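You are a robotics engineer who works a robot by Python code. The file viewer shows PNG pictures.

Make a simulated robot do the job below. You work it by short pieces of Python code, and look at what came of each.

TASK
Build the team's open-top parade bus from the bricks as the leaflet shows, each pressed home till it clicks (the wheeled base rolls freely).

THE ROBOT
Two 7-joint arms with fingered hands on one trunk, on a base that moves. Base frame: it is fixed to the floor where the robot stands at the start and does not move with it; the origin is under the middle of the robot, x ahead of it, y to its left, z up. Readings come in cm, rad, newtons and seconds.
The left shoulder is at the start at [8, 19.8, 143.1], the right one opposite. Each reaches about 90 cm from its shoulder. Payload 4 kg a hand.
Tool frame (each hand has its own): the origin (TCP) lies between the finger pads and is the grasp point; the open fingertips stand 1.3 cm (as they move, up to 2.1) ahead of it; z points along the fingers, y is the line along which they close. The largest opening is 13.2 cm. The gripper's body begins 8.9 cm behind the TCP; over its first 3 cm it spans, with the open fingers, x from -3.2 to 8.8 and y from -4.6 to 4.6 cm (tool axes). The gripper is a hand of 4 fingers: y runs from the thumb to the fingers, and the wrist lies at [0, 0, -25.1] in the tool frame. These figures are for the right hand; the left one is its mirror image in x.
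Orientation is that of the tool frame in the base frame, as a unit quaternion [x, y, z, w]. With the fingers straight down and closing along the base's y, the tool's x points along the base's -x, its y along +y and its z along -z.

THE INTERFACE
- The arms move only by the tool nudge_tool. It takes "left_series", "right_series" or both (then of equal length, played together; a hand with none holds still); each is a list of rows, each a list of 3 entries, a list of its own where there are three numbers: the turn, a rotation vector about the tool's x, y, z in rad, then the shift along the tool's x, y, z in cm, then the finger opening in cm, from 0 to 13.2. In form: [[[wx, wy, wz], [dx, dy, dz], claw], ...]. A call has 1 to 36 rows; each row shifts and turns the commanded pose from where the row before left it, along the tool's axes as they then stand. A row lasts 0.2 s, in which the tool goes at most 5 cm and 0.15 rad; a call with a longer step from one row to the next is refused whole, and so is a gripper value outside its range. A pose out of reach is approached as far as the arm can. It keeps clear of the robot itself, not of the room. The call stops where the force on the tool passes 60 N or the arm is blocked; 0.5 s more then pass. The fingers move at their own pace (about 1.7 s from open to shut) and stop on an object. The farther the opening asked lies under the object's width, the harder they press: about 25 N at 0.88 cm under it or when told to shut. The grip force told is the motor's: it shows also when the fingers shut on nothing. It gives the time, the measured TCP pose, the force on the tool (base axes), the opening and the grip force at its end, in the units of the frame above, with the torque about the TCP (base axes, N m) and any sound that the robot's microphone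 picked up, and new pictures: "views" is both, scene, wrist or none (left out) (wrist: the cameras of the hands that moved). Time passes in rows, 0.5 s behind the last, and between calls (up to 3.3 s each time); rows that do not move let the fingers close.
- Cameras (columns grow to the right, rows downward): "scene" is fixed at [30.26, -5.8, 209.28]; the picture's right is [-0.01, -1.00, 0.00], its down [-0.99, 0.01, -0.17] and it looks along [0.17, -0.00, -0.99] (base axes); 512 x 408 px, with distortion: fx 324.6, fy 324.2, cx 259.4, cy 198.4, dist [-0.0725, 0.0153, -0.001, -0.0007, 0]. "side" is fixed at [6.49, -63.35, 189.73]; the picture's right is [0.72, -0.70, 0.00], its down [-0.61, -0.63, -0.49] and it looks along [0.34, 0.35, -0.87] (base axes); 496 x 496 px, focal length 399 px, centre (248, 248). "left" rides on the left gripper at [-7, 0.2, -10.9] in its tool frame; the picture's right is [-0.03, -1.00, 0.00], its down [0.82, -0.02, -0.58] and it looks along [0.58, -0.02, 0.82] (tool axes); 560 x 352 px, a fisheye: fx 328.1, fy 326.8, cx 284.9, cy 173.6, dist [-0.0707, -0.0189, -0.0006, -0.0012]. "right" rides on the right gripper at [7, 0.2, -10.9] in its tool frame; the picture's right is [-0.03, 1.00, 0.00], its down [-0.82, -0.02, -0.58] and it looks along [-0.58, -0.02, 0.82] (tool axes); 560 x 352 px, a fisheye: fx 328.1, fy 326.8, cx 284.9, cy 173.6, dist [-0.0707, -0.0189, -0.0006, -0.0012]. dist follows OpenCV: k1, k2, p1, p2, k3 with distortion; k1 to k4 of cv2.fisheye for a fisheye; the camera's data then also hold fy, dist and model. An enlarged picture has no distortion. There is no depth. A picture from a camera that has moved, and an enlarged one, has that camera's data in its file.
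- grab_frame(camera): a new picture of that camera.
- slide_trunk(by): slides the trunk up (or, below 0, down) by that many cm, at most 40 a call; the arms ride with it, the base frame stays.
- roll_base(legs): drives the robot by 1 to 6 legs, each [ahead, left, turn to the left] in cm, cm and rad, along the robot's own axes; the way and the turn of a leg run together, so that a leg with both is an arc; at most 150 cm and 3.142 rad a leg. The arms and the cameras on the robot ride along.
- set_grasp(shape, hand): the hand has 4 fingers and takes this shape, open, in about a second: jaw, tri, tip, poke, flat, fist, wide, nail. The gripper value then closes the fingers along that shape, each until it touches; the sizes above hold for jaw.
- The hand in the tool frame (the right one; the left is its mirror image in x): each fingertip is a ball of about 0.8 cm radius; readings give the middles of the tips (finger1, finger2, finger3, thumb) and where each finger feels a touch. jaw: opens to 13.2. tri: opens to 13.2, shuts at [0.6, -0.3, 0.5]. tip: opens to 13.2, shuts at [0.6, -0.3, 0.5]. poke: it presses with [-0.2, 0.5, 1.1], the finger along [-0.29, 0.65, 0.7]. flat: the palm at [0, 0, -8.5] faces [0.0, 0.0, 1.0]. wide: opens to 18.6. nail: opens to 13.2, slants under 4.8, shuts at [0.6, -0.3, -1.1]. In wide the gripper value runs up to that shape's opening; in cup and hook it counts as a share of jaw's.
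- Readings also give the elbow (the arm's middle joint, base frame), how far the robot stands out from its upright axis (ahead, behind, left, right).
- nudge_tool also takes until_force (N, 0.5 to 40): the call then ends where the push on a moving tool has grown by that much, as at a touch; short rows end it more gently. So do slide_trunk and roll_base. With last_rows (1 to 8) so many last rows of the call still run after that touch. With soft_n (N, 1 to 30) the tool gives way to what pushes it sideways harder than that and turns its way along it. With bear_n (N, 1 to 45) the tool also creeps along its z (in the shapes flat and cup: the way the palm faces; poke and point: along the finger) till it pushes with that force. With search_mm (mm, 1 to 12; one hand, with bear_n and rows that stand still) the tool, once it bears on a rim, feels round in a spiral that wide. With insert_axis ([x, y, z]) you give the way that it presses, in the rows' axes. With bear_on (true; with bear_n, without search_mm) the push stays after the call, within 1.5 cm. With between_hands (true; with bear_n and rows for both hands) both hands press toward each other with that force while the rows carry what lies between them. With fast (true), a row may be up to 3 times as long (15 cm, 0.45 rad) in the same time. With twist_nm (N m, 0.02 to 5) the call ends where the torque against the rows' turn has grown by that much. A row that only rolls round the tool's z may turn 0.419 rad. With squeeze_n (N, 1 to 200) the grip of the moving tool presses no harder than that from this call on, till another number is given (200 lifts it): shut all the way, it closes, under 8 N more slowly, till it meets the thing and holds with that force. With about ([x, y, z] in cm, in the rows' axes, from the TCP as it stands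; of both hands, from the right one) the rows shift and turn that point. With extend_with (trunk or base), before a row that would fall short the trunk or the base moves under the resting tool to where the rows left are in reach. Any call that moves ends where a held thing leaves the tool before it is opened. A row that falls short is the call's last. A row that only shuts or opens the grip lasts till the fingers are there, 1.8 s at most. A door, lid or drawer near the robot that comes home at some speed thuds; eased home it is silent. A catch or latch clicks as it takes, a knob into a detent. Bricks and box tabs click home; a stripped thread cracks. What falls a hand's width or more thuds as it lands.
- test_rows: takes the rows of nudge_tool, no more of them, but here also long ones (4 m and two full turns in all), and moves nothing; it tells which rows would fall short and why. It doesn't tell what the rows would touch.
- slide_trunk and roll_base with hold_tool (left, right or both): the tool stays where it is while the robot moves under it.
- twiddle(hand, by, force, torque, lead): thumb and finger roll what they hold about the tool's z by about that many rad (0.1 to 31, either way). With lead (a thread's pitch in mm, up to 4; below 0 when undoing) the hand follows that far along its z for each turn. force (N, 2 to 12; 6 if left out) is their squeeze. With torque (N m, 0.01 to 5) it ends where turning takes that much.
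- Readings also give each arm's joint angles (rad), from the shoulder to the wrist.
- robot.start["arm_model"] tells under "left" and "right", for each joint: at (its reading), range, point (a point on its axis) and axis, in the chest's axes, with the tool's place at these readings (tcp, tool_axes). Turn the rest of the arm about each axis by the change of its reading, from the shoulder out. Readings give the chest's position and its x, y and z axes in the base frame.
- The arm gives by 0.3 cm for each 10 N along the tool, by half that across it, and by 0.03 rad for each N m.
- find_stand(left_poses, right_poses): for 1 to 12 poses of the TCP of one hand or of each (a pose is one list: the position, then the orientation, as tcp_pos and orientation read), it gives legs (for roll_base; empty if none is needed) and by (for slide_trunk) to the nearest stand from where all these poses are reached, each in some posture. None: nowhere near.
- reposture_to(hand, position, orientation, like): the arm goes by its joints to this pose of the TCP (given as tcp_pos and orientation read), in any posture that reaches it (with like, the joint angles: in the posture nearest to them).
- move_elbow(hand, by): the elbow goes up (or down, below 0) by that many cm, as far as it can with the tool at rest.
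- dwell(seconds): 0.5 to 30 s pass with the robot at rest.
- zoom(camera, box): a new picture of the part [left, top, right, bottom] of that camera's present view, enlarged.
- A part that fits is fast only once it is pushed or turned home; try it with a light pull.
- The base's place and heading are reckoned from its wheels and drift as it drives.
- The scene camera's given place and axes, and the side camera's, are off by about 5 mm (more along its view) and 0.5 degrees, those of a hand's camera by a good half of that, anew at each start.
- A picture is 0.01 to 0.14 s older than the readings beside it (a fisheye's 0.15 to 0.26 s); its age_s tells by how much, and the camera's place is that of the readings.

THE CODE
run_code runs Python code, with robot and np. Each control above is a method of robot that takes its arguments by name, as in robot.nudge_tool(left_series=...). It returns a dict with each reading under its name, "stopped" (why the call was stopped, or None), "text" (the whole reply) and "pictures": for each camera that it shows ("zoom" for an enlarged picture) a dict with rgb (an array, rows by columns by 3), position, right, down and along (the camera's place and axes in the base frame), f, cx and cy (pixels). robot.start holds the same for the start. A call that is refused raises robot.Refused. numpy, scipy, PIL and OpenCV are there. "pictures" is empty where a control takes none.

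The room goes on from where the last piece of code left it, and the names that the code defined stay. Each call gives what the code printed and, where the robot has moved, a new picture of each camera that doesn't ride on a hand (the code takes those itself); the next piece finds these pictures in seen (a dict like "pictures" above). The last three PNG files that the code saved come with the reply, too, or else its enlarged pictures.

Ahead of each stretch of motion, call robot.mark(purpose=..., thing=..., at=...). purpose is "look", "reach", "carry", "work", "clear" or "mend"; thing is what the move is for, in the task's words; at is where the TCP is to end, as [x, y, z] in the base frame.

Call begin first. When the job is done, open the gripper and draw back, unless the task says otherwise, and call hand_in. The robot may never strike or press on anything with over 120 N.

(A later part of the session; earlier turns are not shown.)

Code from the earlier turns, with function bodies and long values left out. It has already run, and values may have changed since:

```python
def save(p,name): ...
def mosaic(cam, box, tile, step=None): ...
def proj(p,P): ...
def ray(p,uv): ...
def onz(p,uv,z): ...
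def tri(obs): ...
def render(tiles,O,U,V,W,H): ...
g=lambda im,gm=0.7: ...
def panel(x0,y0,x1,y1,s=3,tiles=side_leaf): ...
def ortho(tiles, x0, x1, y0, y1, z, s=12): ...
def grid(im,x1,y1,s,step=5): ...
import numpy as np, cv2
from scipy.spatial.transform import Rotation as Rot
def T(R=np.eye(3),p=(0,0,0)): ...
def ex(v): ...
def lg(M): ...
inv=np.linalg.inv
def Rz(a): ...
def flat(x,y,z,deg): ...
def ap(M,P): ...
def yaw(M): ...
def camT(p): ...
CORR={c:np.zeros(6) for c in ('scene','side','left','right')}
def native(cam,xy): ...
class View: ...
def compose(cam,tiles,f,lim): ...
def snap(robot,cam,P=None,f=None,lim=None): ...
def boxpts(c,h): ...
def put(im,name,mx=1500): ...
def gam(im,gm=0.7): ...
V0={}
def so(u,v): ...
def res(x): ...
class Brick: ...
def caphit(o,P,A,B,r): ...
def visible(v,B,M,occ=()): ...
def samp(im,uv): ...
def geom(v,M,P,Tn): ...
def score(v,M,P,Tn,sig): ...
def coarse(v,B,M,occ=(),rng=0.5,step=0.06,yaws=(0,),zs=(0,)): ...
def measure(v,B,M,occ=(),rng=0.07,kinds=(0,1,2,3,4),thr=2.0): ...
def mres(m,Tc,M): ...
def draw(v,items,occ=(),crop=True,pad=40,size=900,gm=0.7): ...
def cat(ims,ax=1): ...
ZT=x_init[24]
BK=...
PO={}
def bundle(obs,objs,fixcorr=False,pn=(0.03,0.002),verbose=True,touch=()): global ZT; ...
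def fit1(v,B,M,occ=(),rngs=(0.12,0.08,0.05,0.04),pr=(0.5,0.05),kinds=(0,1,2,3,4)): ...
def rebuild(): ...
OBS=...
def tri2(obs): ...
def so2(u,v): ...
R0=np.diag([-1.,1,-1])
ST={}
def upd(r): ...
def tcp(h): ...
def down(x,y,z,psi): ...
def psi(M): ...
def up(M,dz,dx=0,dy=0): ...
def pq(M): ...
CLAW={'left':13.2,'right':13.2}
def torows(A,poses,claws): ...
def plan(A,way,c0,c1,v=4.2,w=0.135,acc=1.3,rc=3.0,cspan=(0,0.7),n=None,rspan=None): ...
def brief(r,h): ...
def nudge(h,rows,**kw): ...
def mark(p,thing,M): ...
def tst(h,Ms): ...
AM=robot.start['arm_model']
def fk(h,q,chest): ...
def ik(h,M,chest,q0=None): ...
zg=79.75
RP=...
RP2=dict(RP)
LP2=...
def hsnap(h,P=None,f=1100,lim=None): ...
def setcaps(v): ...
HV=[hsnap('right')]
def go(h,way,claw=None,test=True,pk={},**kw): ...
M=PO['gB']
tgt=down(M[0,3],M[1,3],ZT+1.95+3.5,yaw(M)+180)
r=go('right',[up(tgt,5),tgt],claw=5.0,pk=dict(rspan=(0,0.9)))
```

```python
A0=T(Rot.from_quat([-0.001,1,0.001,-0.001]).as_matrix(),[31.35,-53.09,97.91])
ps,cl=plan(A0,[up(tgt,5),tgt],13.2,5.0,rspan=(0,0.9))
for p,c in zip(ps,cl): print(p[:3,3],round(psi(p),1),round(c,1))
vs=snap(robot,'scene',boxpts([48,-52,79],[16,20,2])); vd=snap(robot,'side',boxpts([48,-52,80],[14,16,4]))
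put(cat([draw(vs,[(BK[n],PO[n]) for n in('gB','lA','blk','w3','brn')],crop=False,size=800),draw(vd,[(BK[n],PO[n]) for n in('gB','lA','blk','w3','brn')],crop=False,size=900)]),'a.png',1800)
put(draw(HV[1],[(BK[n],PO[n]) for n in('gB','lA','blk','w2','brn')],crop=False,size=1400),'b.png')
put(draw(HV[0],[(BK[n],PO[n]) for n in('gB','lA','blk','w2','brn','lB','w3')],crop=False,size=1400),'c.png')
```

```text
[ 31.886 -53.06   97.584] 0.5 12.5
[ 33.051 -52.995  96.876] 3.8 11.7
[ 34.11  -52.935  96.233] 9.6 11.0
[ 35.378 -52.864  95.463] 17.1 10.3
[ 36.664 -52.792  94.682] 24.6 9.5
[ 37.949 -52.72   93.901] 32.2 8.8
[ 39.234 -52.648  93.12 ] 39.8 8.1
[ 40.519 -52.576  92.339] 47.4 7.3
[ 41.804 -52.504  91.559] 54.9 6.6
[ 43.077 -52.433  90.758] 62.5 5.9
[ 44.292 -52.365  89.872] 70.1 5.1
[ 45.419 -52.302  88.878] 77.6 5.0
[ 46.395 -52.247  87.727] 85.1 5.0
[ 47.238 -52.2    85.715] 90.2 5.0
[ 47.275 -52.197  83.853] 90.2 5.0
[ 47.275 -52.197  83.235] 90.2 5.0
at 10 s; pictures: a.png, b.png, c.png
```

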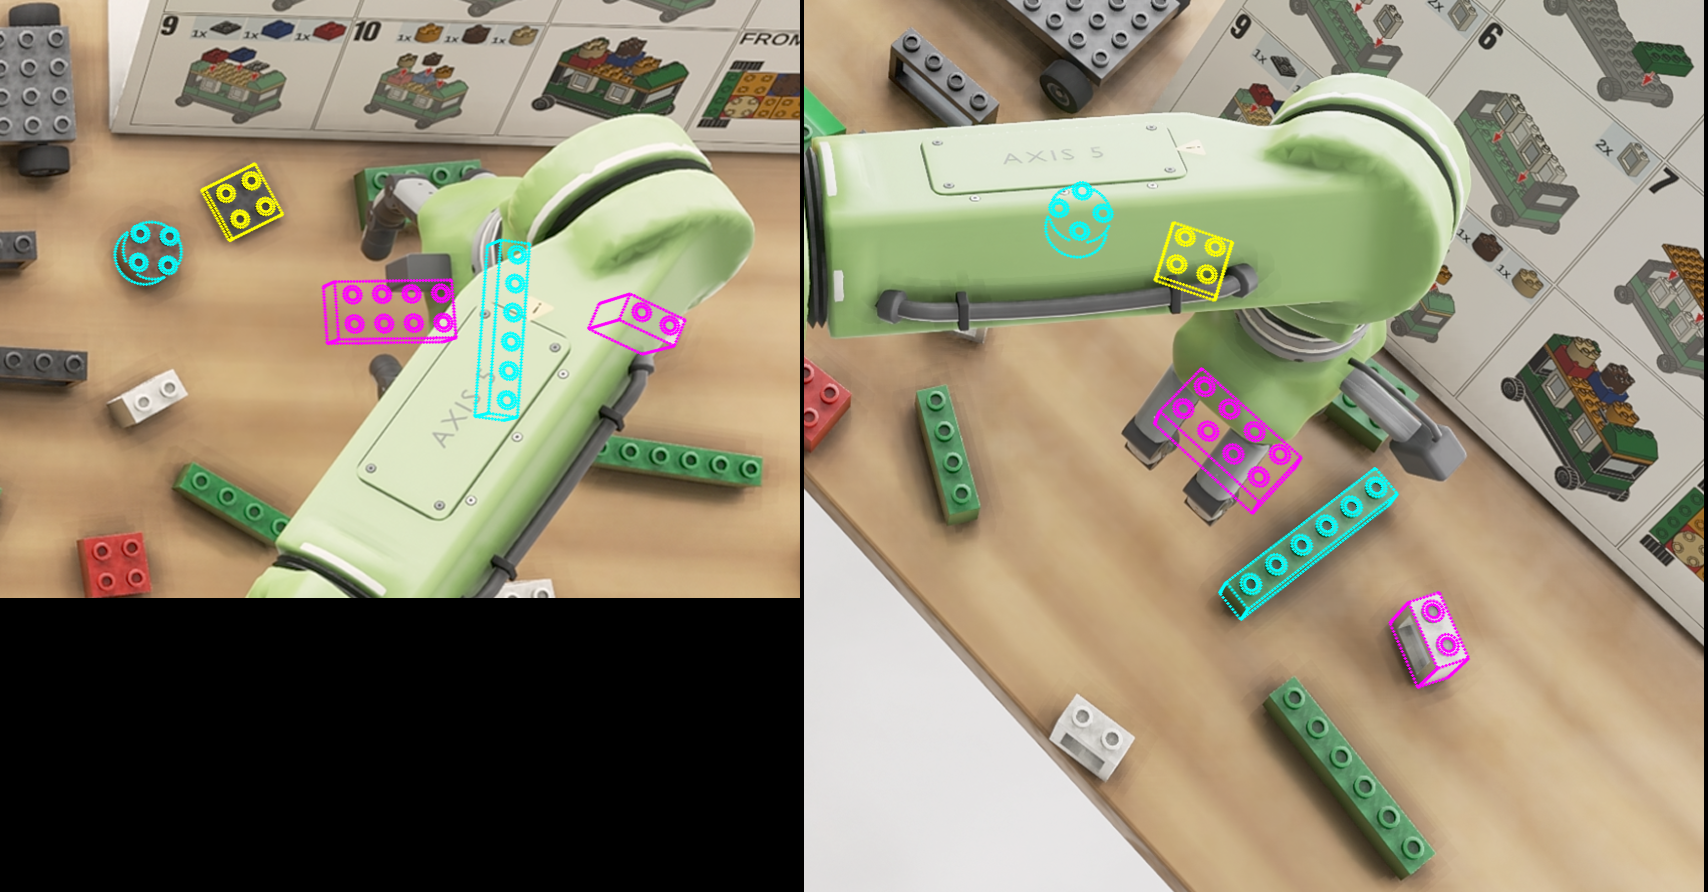

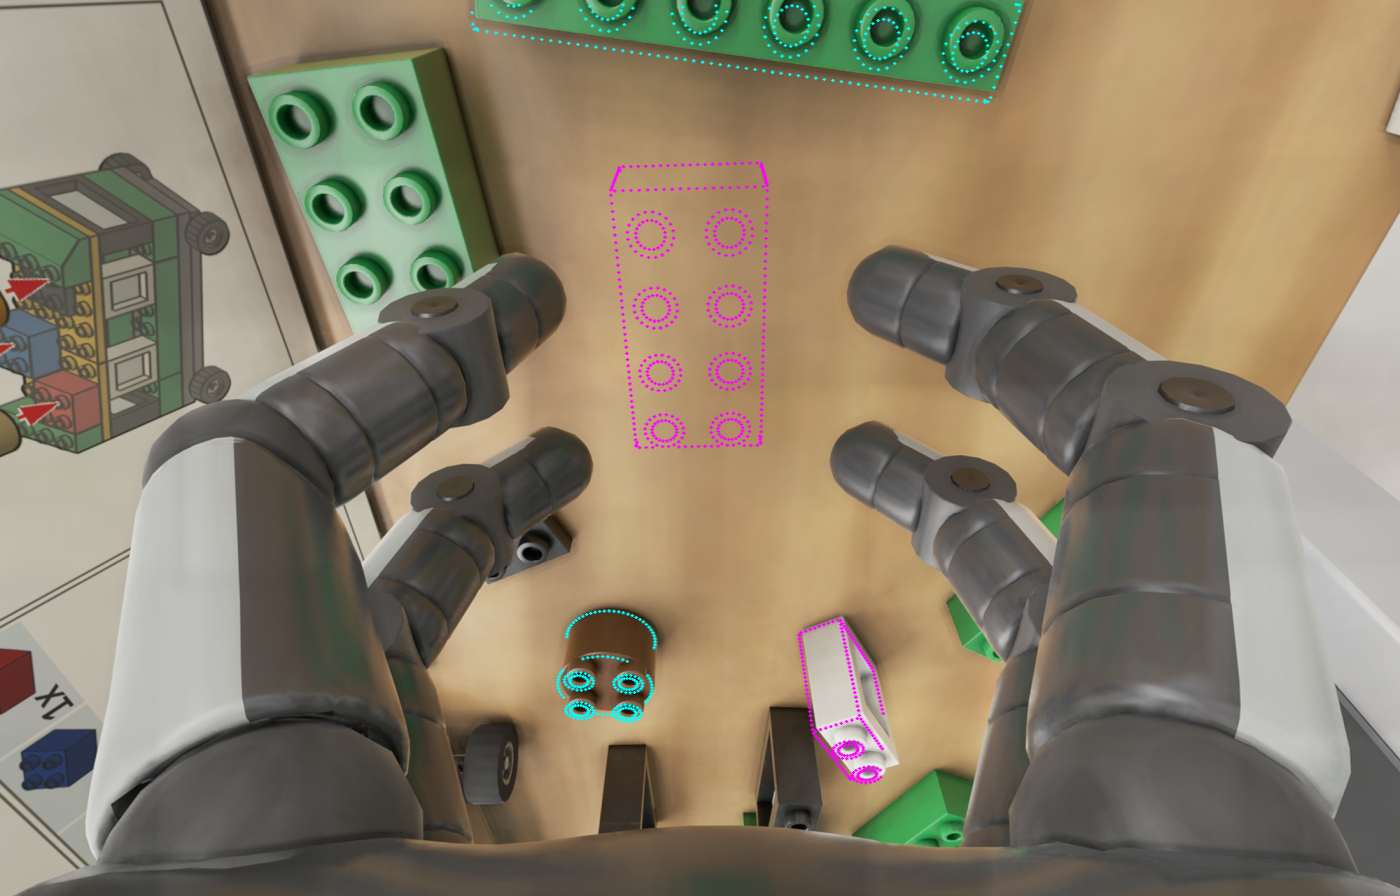

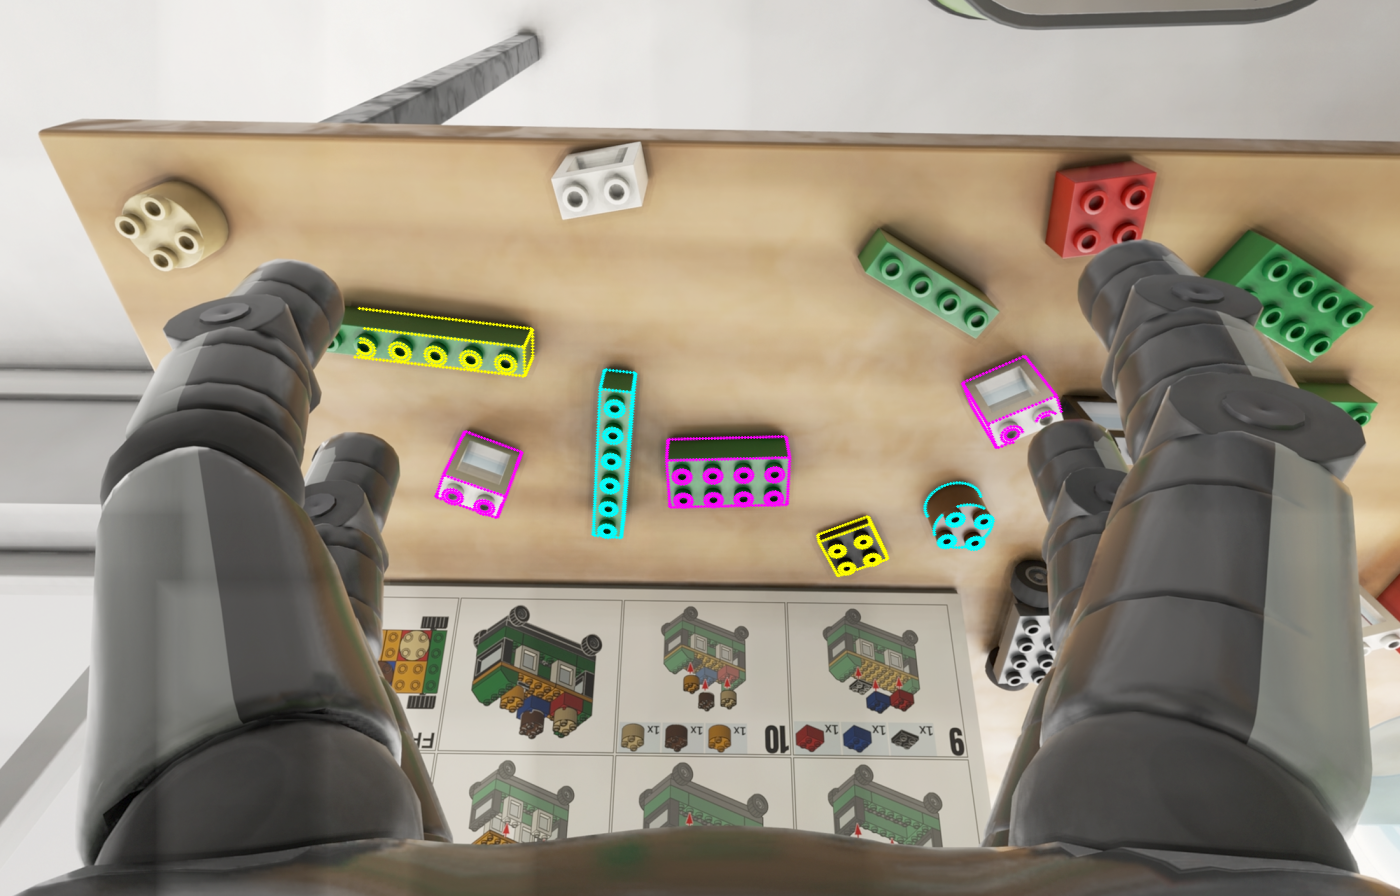

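```python
v=HV[1]; kk=2200/1500
st=v.onz(np.array([[407,117],[321,127],[464,292],[388,301]])*kk,ZT+2.34); print(st)
d=st[2]-st[0]+st[3]-st[1]; yw=np.degrees(np.arctan2(d[1],d[0])); c=(st[0]+st[1])/2+2.4*d/np.linalg.norm(d)
PO['gB2']=flat(c[0],c[1],ZT,yw); BK['gB2']=BK['gB']
def tool_plane(v,uv,x):
    o,d=v.ray(uv); Mi=inv(v.tool); o=ap(Mi,o); d=d@Mi[:3,:3].T; return o+d*((x-o[0])/d[:,0])[:,None]
print('near discs',tool_plane(v,np.array([[1092,304],[1281,422],[465,328]])*kk,2.7))
print('far discs',tool_plane(v,np.array([[1039,513],[487,523]])*kk,-0.9))
print('outer edge near',tool_plane(v,np.array([[1152,318],[1383,450],[1445,820],[405,345],[155,510],[95,900]])*kk,2.4))
print('tips',tool_plane(v,np.array([[957,312],[558,318]])*kk,1.8),tool_plane(v,np.array([[932,492],[594,498]])*kk,-1.8))
# joint fit with the new views; the views from before the drive get loose places
def obsfor(v,names,rng,occ=None):
    out=[]
    for n in names:
        m=measure(v,BK[n],PO[n],occ=occ if occ is not None else [(BK[k],PO[k]) for k in LIVE if k!=n],rng=rng)
        if m and m['n']>8: out.append((v,n,m))
    return out
LIVE=[k for k in PO if k!='gB']
OBS0=[o for o in OBS if o[0].cam in('scene','side')]
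OLD=[o for o in OBS if o[0].cam not in('scene','side')]
M,s=coarse(HV[1],BK['lA'],PO['lA'],rng=0.3,step=0.05);print(M[:3,3]-PO['lA'][:3,3])
for n in('gB','lA','w3','tan','red','gA'):
    M,s=coarse(HV[0],BK[n],PO[n],rng=0.3,step=0.05);print(n,M[:3,3]-PO[n][:3,3])
```

```text
[[ 52.903 -57.046  80.125]
 [ 54.439 -56.927  80.125]
 [ 52.697 -53.909  80.125]
 [ 54.245 -53.761  80.125]]
near discs [[ 2.7    4.95  -0.611]
 [ 2.7    5.767 -3.896]
 [ 2.7   -3.959 -0.995]]
far discs [[-0.9    4.837 -0.855]
 [-0.9   -4.505 -0.886]]
outer edge near [[ 2.4    5.95  -0.462]
 [ 2.4    6.897 -4.021]
 [ 2.4    4.476 -8.199]
 [ 2.4   -4.949 -0.867]
 [ 2.4   -6.074 -4.733]
 [ 2.4   -3.869 -8.631]]
tips [[ 1.8    3.57   1.303]
 [ 1.8   -3.312  1.404]] [[-1.8    3.503  0.995]
 [-1.8   -3.134  0.982]]
[-0.079 -0.19   0.   ]
gB [-0.05 -0.05  0.  ]
lA [-0.049  0.007  0.   ]
w3 [-0.067 -0.022  0.   ]
tan [-0.09   0.066  0.   ]
red [ 0.005 -0.05   0.   ]
gA [-0.023 -0.044  0.   ]
at 10 s; pictures: none, as the robot has not moved
```

```python
M,s=coarse(HV[1],BK['gB2'],PO['gB2'],rng=0.2,step=0.04,yaws=(-2,-1,0,1,2)); PO['gB2']=M; print(M[:3,3],yaw(M))
mark('reach','green 2x4 brick',[M[0,3],M[1,3],ZT+1.95])
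r=upd(robot.set_grasp(shape='tri',hand='right')); CLAW['right']=13.2; brief(r,'right'); print(r['right_fingertips'])
v=hsnap('right',f=700); im=gam(v.img,.8).copy()
for t in v.tips:
    Q=ap(inv(v.pose())@v.tool,t); u=v.pc(Q); cv2.circle(im,(int(u[0]),int(u[1])),int(0.8*v.f/Q[2]),(255,0,0),1)
put(im,'a.png')
```

```text
[ 53.596 -54.545  77.785] 94.63428904452851
t 10.9 right [ 47.05 -52.21  83.41] psi 89.92 tilt [-0.08  0.08] F [0.6, 0.1, 0.5] Tq [0.0, 0.0, 0.01] w 12.46 g 0.1  
[[1.77, 7.34, 0.6], [-1.77, 7.3, 0.61], [-1.78, -7.28, 0.65], [1.9, -7.25, 0.6]]
at 11 s; pictures: scene, side, a.png
```

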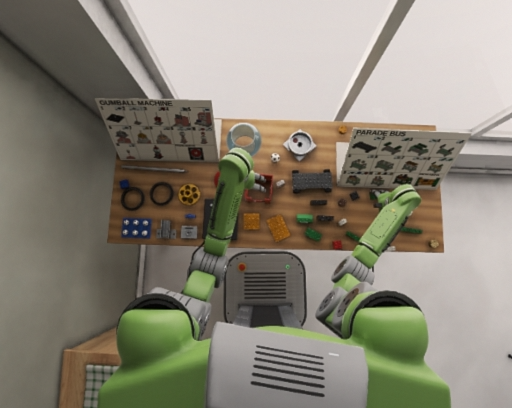

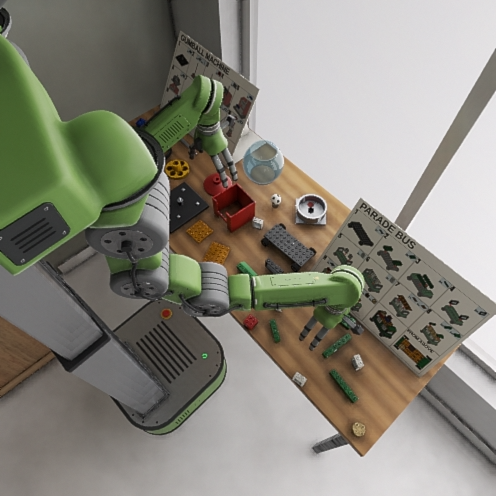

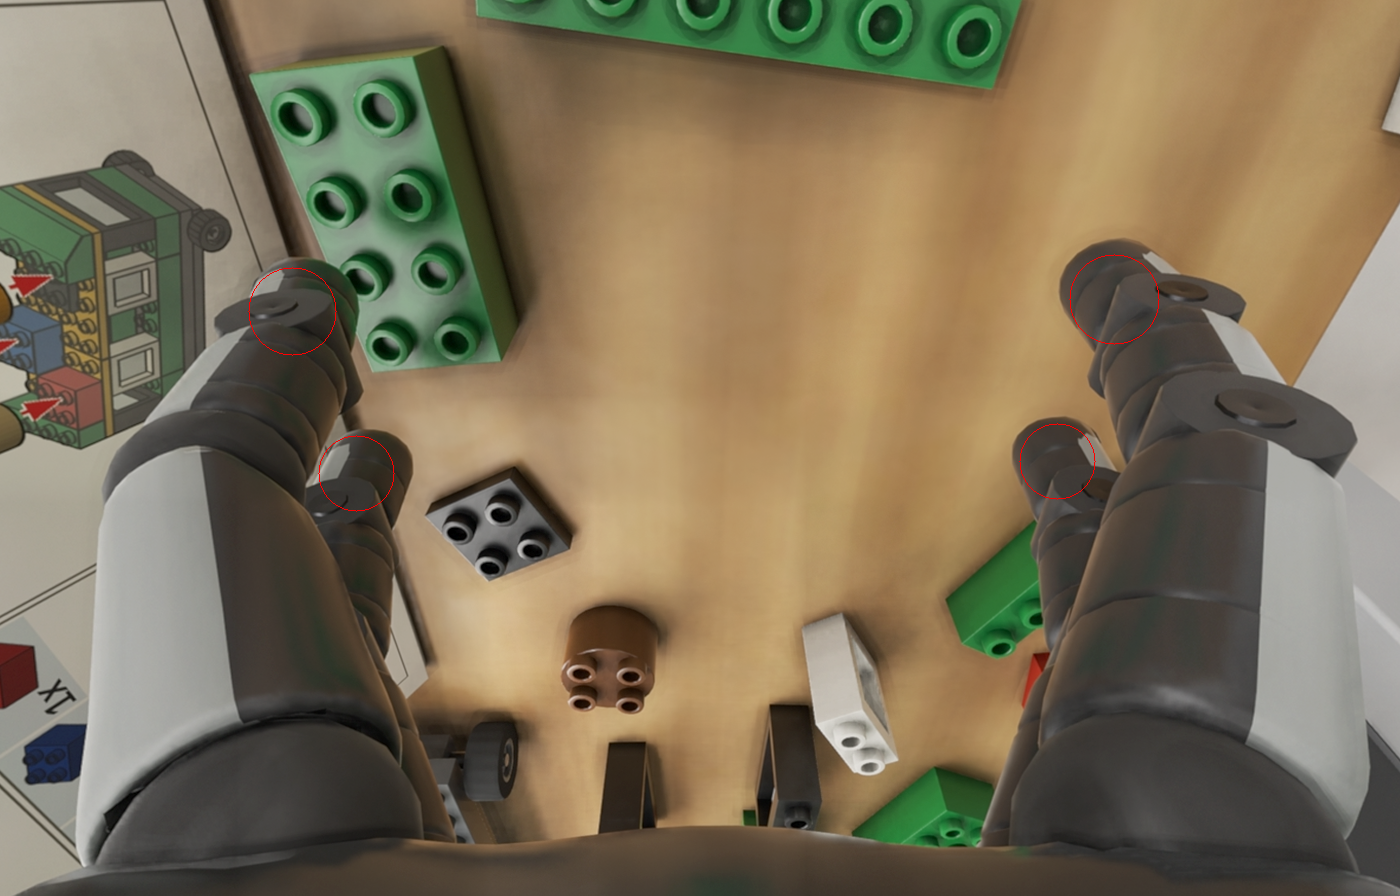

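```python
HV.append(v)
M=PO['gB2']; tgt=down(M[0,3],M[1,3],ZT+1.95+3.0,yaw(M)-90)@T(p=[-0.3,0,0])
mark('mend','green 2x4 brick',up(tgt,-3))
r=go('right',[tgt],claw=7.8); print(r['right_fingertips'])
v=hsnap('right'); HV.append(v)
def tipsdraw(v,items,size=1400,crop=False):
    im=draw(v,items,crop=False,size=size); k=size/max(v.img.shape[:2])
    for t in v.tips:
        Q=ap(inv(v.pose())@v.tool,t); u=v.pc(Q)*k; cv2.circle(im,(int(u[0]),int(u[1])),int(0.8*v.f/Q[2]*k),(255,0,0),1)
    return im
put(tipsdraw(v,[(BK['gB2'],PO['gB2']),(BK['lA'],PO['lA'])]),'a.png')
```

```text
t 14.2 right [ 53.95 -54.44  82.61] psi 4.93 tilt [-0.11 -0.  ] F [-0.4, 0.4, 0.9] Tq [0.0, 0.0, 0.02] w 7.79 g 0.0  
    right joints allow a turn about the tool's z of: [2.618, -3.316]
[[1.87, 4.69, 0.51], [-1.78, 4.72, 0.5], [-1.79, -4.57, 0.51], [1.79, -4.65, 0.47]]
at 14 s; pictures: scene, side, a.png
```

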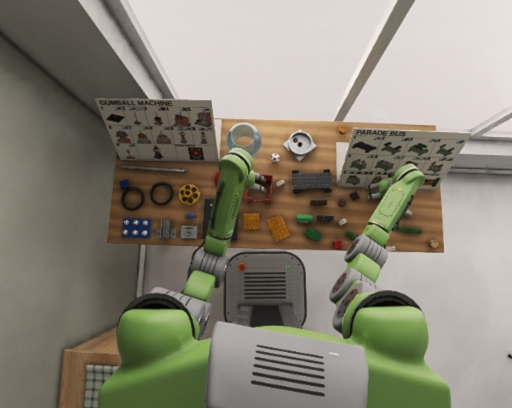

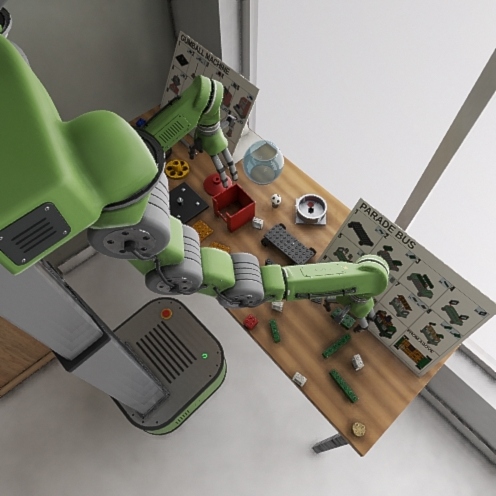

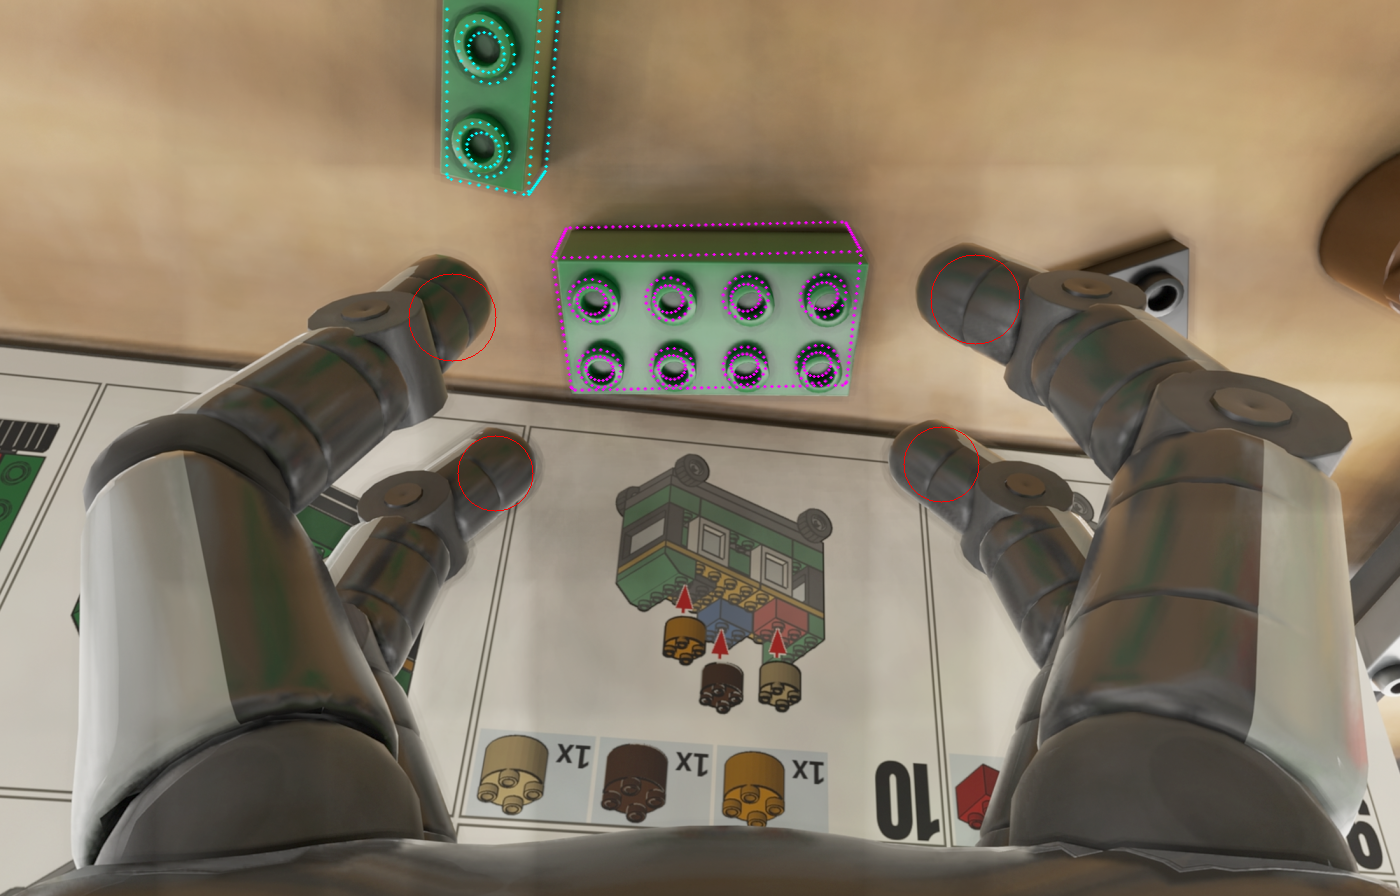

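```python
s=open('vis3.py').read().replace("sp[iv[id(v)]:][:6]=[pn[0]]*3+[pn[1]]*3","sp[iv[id(v)]:][:6]=getattr(v,'pn',[pn[0]]*3+[pn[1]]*3)")
open('vis3.py','w').write(s); exec(s)
for c in('left','right'): V0[c].pn=[0.15]*3+[0.004]*3
SEE={0:['gB','lA','lB','w3','w4','tan','red','gA','g14','blk','brn','w2'],1:['gB2','lA','brn','w2'],2:['gB2','lA','brn','w2','blk'],3:['gB2','lA']}
# start each view from its own best shift
for i in (1,2,3):
    v=HV[i]; n='lA' if i<3 else 'gB2'
    M,m=fit1(v,BK[n],coarse(v,BK[n],PO[n],rng=0.3,step=0.04)[0],pr=(0.3,0.002)); d=M[:3,3]-PO[n][:3,3]; print(i,d)
    v.d[:3]=-v.Tn[:3,:3].T@d
PO['gB2']=coarse(HV[2],BK['gB2'],PO['gB2'],rng=0.3,step=0.04,yaws=(-1,-.5,0,.5,1))[0]
HV[3].d[:]=0; M=coarse(HV[3],BK['gB2'],PO['gB2'],rng=0.4,step=0.04)[0]; HV[3].d[:3]=-HV[3].Tn[:3,:3].T@(M[:3,3]-PO['gB2'][:3,3])
for rng in (0.15,0.12,0.1,0.07,0.05,0.04):
    NEW=[]
    for i,ns in SEE.items(): NEW+=obsfor(HV[i],ns,rng,occ=[])
    ch=bundle(OBS0+OLD+NEW,PO,verbose=rng<0.045,pn=(0.04,0.002))
for i in SEE: print(i,HV[i].d[:3],np.degrees(HV[i].d[3:]))
print([(n,round(m['n']/m['tot'],2),round(m['rms'],3)) for v,n,m in NEW])
print([ (k,float(np.round(np.median(np.concatenate([m['res'][m['K']==k] for v,n,m in NEW if n=='gB2'])),3))) for k in range(5)])
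print(PO['gB2'][:3,3],yaw(PO['gB2']),PO['base'][:3,3],yaw(PO['base']))
put(cat([draw(HV[2],[(BK['gB2'],PO['gB2'])],size=800),draw(HV[3],[(BK['gB2'],PO['gB2'])],size=900)]),'a.png',1800)
```

```text
1 [-0.078 -0.171 -0.03 ]
2 [-0.141 -0.111  0.054]
3 [0.093 0.104 0.169]
scene [ 0.296 -0.119 -0.043] [ 0.297 -0.302  0.174] sd [0.083 0.135 0.147] [0.046 0.037 0.102]
side [-0.206  0.036 -0.486] [0.039 0.167 0.116] sd [0.091 0.102 0.128] [0.032 0.057 0.091]
left [-0.015 -0.108  0.069] [ 0.036 -0.033 -0.051] sd [0.124 0.14  0.146] [0.17  0.173 0.175]
right [-0.177  0.032 -0.032] [-0.09  -0.139 -0.235] sd [0.035 0.087 0.119] [0.059 0.085 0.096]
ZT 77.744 +-0.144 dzb 0.003 chi med 4.5 bad []
0 [ 0.002  0.024 -0.075] [-0.03  -0.081  0.108]
1 [ 0.032  0.062 -0.032] [-0.027 -0.144  0.215]
2 [-0.035 -0.026 -0.012] [-0.041 -0.081  0.114]
3 [-0.007 -0.057  0.122] [ 0.102  0.312 -0.529]
[('gB', np.float64(0.69), np.float64(0.012)), ('lA', np.float64(0.6), np.float64(0.013)), ('lB', np.float64(0.72), np.float64(0.01)), ('w3', np.float64(0.61), np.float64(0.012)), ('w4', np.float64(0.68), np.float64(0.009)), ('tan', np.float64(0.68), np.float64(0.011)), ('red', np.float64(0.68), np.float64(0.009)), ('gA', np.float64(0.66), np.float64(0.011)), ('g14', np.float64(0.72), np.float64(0.009)), ('blk', np.float64(0.72), np.float64(0.013)), ('brn', np.float64(0.72), np.float64(0.012)), ('w2', np.float64(0.69), np.float64(0.008)), ('gB2', np.float64(0.69), np.float64(0.008)), ('lA', np.float64(0.88), np.float64(0.006)), ('brn', np.float64(0.62), np.float64(0.011)), ('w2', np.float64(0.7), np.float64(0.006)), ('gB2', np.float64(0.7), np.float64(0.008)), ('lA', np.float64(0.86), np.float64(0.006)), ('brn', np.float64(0.62), np.float64(0.015)), ('w2', np.float64(0.69), np.float64(0.01)), ('blk', np.float64(0.69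), np.float64(0.011)), ('gB2', np.float64(0.69), np.float64(0.009)), ('lA', np.float64(0.75), np.float64(0.007))]
[(0, -0.008), (1, 0.003), (2, -0.004), (3, 0.003), (4, -0.002)]
[ 53.71  -54.471  77.744] 93.75307937473825 [ 59.731 -27.133  77.746] -89.04741131319986
at 14 s; pictures: a.png
```

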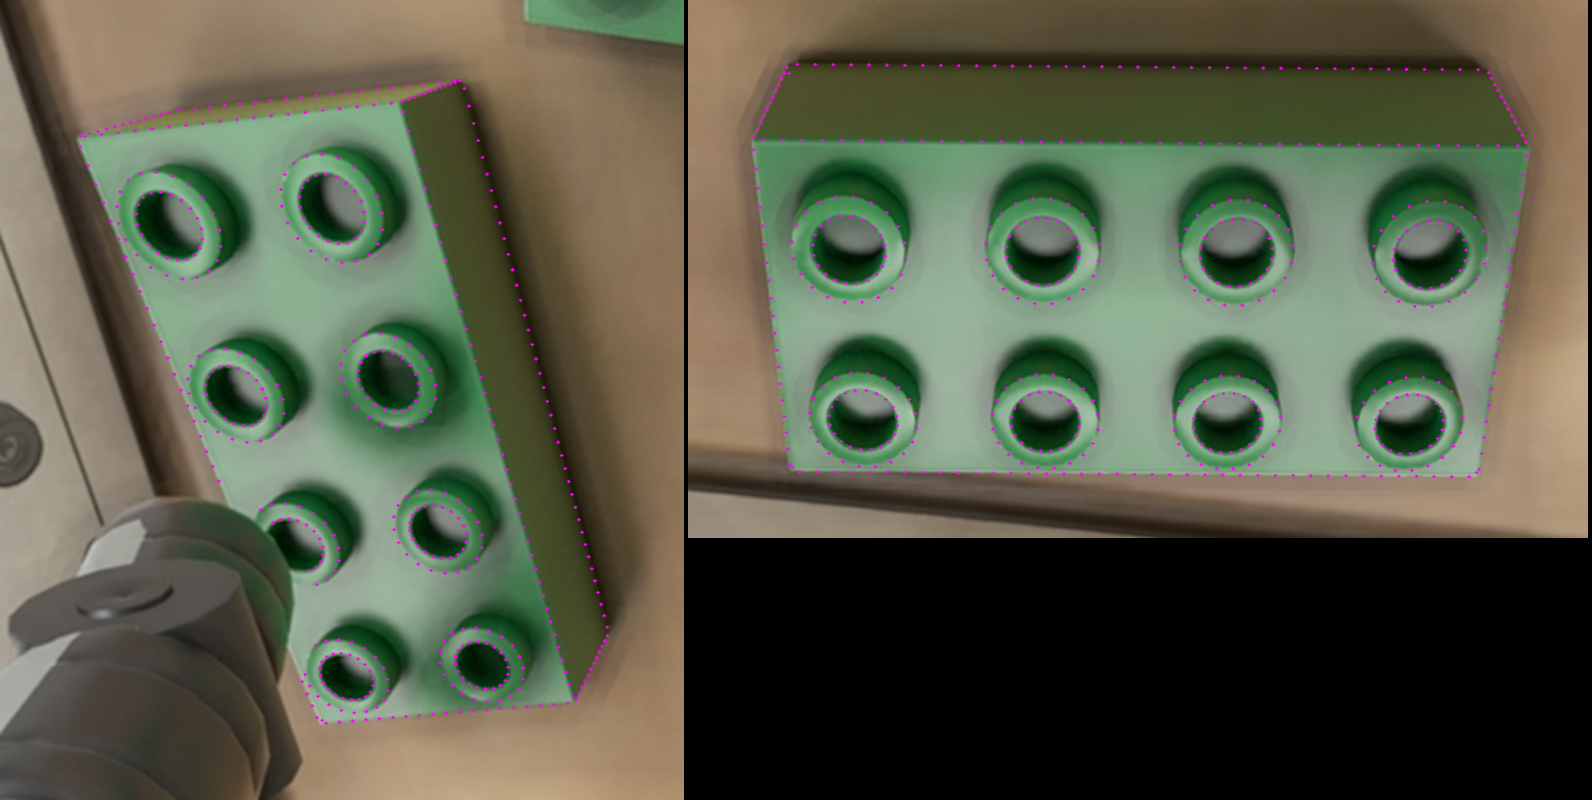

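```python
Ks=[lg(inv(HV[0].tool)@HV[0].Tn)]
K0=inv(HV[0].tool)@HV[0].Tn
ds=np.array([lg(inv(K0)@inv(v.tool)@v.Tn) for v in HV]); print(ds)
KM={'right':K0@ex(ds.mean(0)),'left':inv(T(Rot.from_quat(robot.start['left_orientation']).as_matrix(),robot.start['left_tcp_pos']))@V0['left'].Tn}
def rel(v,M): return KM[v.cam]@ex(CORR[v.cam])@inv(v.pose())@M
def show(nm,G):
    e=lg(inv(T(R0@Rz(np.radians(yaw(T(R0)@G)))))@G)
    print(nm,G[:3,3],'yaw %.2f'%yaw(T(R0)@G),'tilt',np.degrees(e[3:5]).round(2))
def gpose(gyaw,htip,dx=0,dy=0):
    # tool pose in the brick's frame: tips htip over the brick's bottom
    return T(Rz(np.radians(gyaw))@R0,[dx,dy,htip+0.5])
def line(h,D,claw=None,n=None,vmax=1.5,tail=(),**kw):
    # D: goal in the present tool frame
    d=lg(D); L=np.linalg.norm(d[:3]); n=n or max(2,int(np.ceil(max(L/vmax,np.linalg.norm(d[3:])/0.1)*1.3)))
    u=np.arange(1,n+1)/n; u=u*u*(3-2*u); c=CLAW[h] if claw is None else claw
    rows=torows(np.eye(4),[ex(d*k) for k in u],[c]*n)+[[[0,0,0],[0,0,0],t] for t in tail]
    return nudge(h,rows,**kw)
v=HV[3]; M,m=fit1(v,BK['gB2'],PO['gB2'],rngs=(0.05,0.04)); G=rel(v,M); show('brick in tool',G)
D=G@gpose(-90,1.45); print(lg(D))
mark('reach','green 2x4 brick',tcp('right')@D)
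def descend(h,D,close,n=5):
    d=lg(D);u=np.arange(1,n+1)/n;s=u*u*(3-2*u);sl=np.clip(u*1.8,0,1);sl=sl*sl*(3-2*sl)
    poses=[ex(np.r_[d[:2]*b,d[2]*a,d[3:]*b]) for a,b in zip(s,sl)]
    rows=torows(np.eye(4),poses,[CLAW[h]]*n)+[[[0,0,0],[0,0,0],CLAW[h]]]
    if close is not None: rows+=[[[0,0,0],[0,0,0],close]]
    return nudge(h,rows)
r=descend('right',D,5.3); print(r['right_fingertips'])
v=hsnap('right'); HV.append(v)
put(tipsdraw(v,[(BK['gB2'],PO['gB2'])]),'a.png')
```

```text
[[ 0.     0.     0.    -0.     0.     0.   ]
 [ 0.091 -0.027  0.147 -0.001  0.002 -0.004]
 [ 0.102  0.073  0.022 -0.     0.001 -0.002]
 [-0.14   0.129 -0.123  0.001  0.002 -0.001]]
brick in tool [0.217 0.063 4.86 ] yaw 88.07 tilt [-0.07  0.21]
[ 0.219  0.07   2.91   0.004 -0.001  0.034]
t 17.0 right [ 53.83 -54.36  79.7 ] psi 2.98 tilt [ 0.   -0.11] F [0.6, -0.1, 0.4] Tq [0.02, 0.03, 0.01] w 5.94 g 0.0 STOP stopped in row 7 (right hand): the held thing left the tool; the commanded pose is now the measured one
    left_mean force: [-0.12, 0.05, -0.23] | right_mean force: [-0.02, 0.13, 0.09] | right joints allow a turn about the tool's z of: [2.618, -3.316] | stopped in row 7 (right hand): the held thing left the tool; the commanded pose is now the measured one
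[[1.77, 3.43, 0.44], [-1.76, 3.87, 0.5], [-1.86, -3.65, 0.56], [1.89, -3.9, 0.67]]
at 17 s; pictures: scene, side, a.png
```

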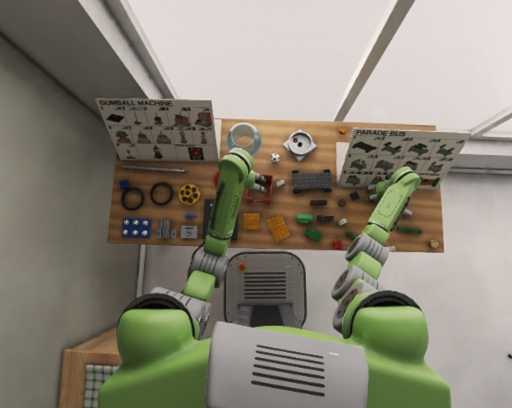

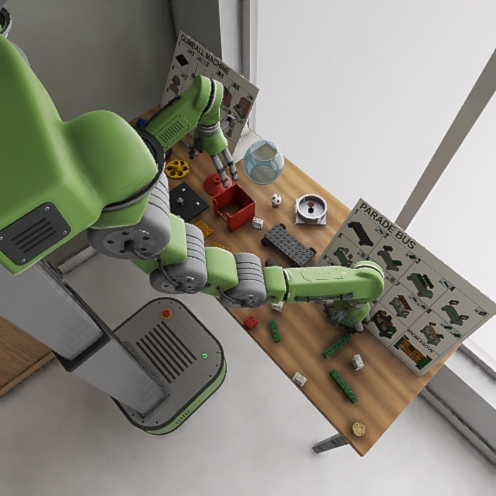

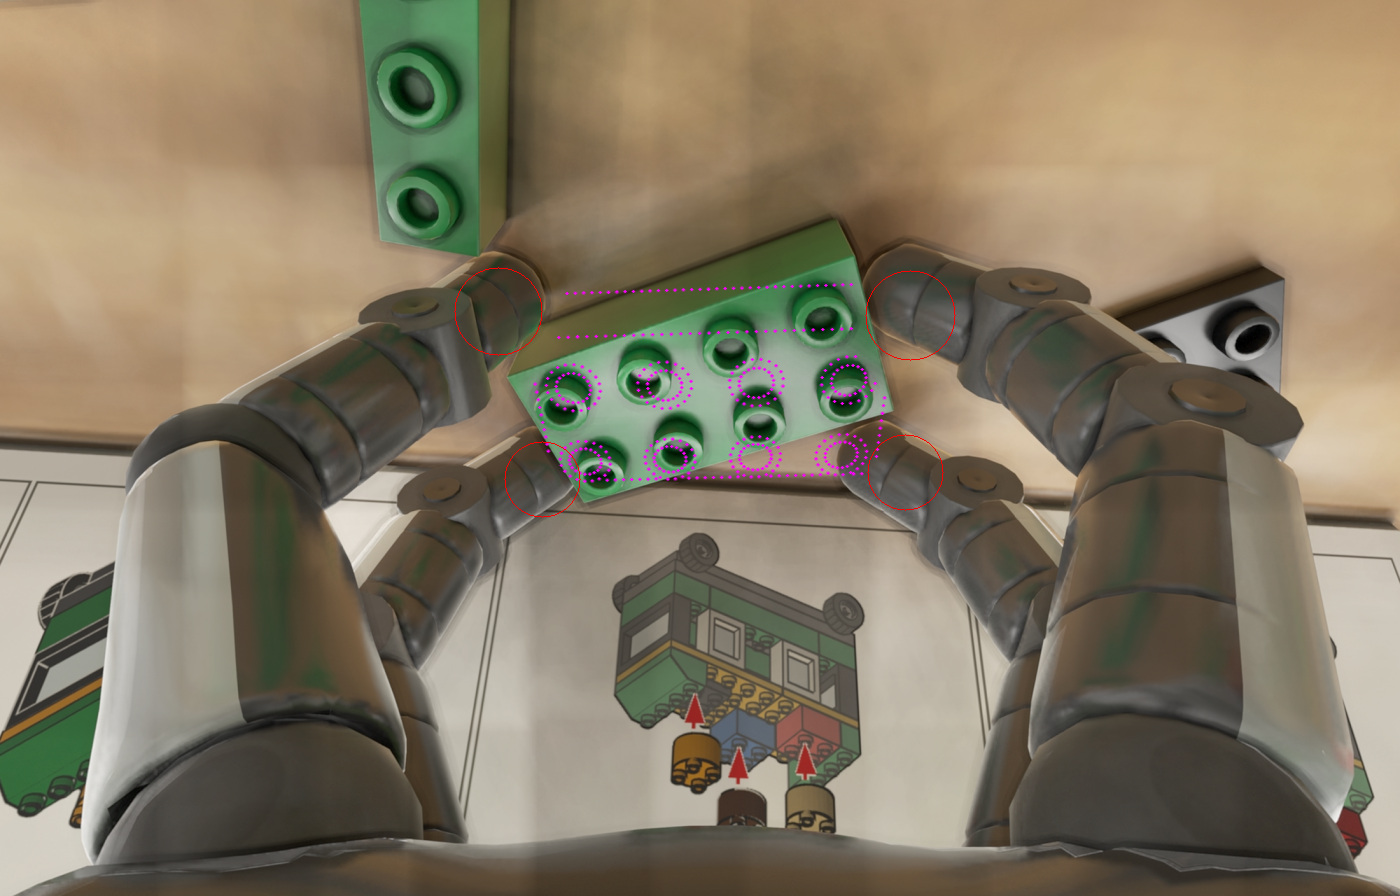

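```python
def locate(v,n,M=None,rng=0.4,yaws=(-2,-1,0,1,2),occ=(),step=0.05,pr=(0.3,0.02),B=None):
    B=B or BK[n]; M=PO[n] if M is None else M
    M1,s=coarse(v,B,M,occ,rng=rng,step=step,yaws=yaws)
    M2,m=fit1(v,B,M1,occ,rngs=(0.15,0.1,0.07,0.05,0.04),pr=pr)
    print(n,'at',M2[:3,3],'yaw %.2f'%yaw(M2),'moved',(M2[:3,3]-M[:3,3]),'inl %.2f of %d'%(m['n']/m['tot'],m['tot']),'rms %.3f'%m['rms'])
    return M2,m
def setcaps(v):
    v.caps=[]
    for t in v.tips:
        s=np.sign(t[1]); k=np.clip((7.4-abs(t[1]))/4,0,1.3)
        j1=t+[0,s*(0.5+0.8*k),-1.5]; j2=np.array([t[0],s*(6.3-0.5*k),-4.2]); b=np.array([t[0],s*3.2,-8.6])
        v.caps+=[(ap(v.tool,t+[0,0,.1]),ap(v.tool,j1),0.98),(ap(v.tool,j1),ap(v.tool,j2),1.15),(ap(v.tool,j2),ap(v.tool,b),1.35)]
    v.caps.append((ap(v.tool,[0,-3,-11]),ap(v.tool,[0,3,-11]),3.3))
def hsnap(h,P=None,f=1100,lim=None):
    v=snap(robot,h,P,f,lim if (lim or P is not None) else (-1.0,1.0,-0.64,0.64)); v.tool=v.Tn@inv(KM[h]); v.tips=np.array(ST[h+'_fingertips']); v.shape=ST[h+'_shape']
    setcaps(v); return v
v=HV[-1]; v.tool=v.Tn@inv(KM['right']); setcaps(v); print(v.tool[:3,3],psi(v.tool))
M,m=locate(v,'gB2',PO['gB2']@flat(0,0,0,19),rng=0.5,yaws=np.arange(-4,4.1,1)); G=rel(v,M); show('brick',G)
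D=G@gpose(-90,1.45)@T(p=[1.8,0,0]); print(lg(D))
put(draw(v,[(BK['gB2'],M)]),'a.png')
for u in np.linspace(0,1,6):
    Mt=v.tool@ex(lg(D)*u); tips=ap(Mt,np.array([[1.8,4.8,.5],[-1.8,4.8,.5],[-1.8,-4.8,.5],[1.8,-4.8,.5]]))
    def dist(B,M,P):
        q=np.abs(ap(inv(M),P))[:,:2]-[B.a,B.b]; return np.linalg.norm(np.maximum(q,0),axis=1)-0.8
    print(dist(BK['gB2'],M,tips),dist(BK['lA'],PO['lA'],tips).min().round(2),dist(BK['blk'],PO['blk'],tips).min().round(2),tips[:,0].max().round(2))
```

```text
[ 53.744 -54.511  79.747] 3.115441406161221
gB2 at [ 53.362 -54.639  77.758] yaw 112.36 moved [-0.347 -0.168  0.015] inl 0.72 of 480 rms 0.008
brick [ 0.39  -0.108  1.988] yaw 109.25 tilt [-0.03  0.16]
[ 2.092 -0.697  0.039  0.003 -0.001 -0.336]
[1.114 1.429 1.176 0.718] 0.53 2.3 55.8
[1.101 0.884 1.15  0.971] 0.49 2.42 55.7
[1.065 0.524 1.102 1.206] 0.46 2.2 55.59
[1.068 0.523 1.03  1.421] 0.42 2.17 55.47
[1.331 0.682 0.936 1.615] 0.4 2.34 55.33
[1.789 0.82  0.82  1.789] 0.4 2.71 55.18
at 17 s; pictures: a.png
```

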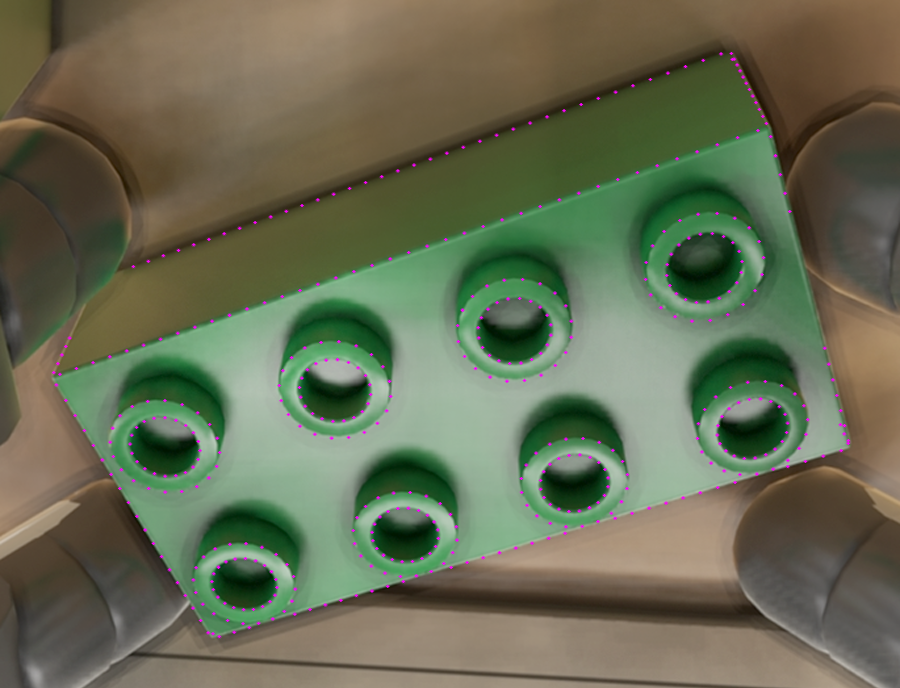

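```python
mark('mend','green 2x4 brick',tcp('right')@D)
d=lg(D); u=np.arange(1,6)/5; s=u*u*(3-2*u)
rows=[[[0,0,0],[0,0,0],8.0]]+torows(np.eye(4),[ex(d*k) for k in s],[8.0]*5)+[[[0,0,0],[0,0,0],8.0],[[0,0,0],[0,0,0],5.3],[[0,0,0],[0,0,0],5.3]]
r=nudge('right',rows); print(r['right_fingertips'])
v=hsnap('right'); HV.append(v)
M,m=locate(v,'gB2',M,rng=0.5,yaws=np.arange(-6,6.1,1)); G=rel(v,M); show('brick',G)
put(tipsdraw(v,[(BK['gB2'],M)]),'a.png')
```

```text
t 20.4 right [ 51.76 -55.09  79.62] psi 22.15 tilt [0. 0.] F [-0.2, 0.3, 0.5] Tq [0.02, 0.04, -0.01] w 5.51 g 0.1  
    left_mean force: [0.04, 0.11, -0.08] | right_mean force: [-0.04, -0.05, 0.03] | right_touch: [-, [-1.81, 3.25, 0.52], [-1.77, -3.22, 0.57], -] | right joints allow a turn about the tool's z of: [2.967, -2.967]
[[1.85, 3.44, 0.5], [-1.76, 3.87, 0.5], [-1.79, -3.82, 0.59], [1.9, -3.36, 0.51]]
gB2 at [ 53.266 -54.562  77.823] yaw 112.04 moved [-0.096  0.077  0.065] inl 0.69 of 478 rms 0.009
brick [-1.759  0.002  1.925] yaw 89.95 tilt [0.37 0.4 ]
at 20 s; pictures: scene, side, a.png
```

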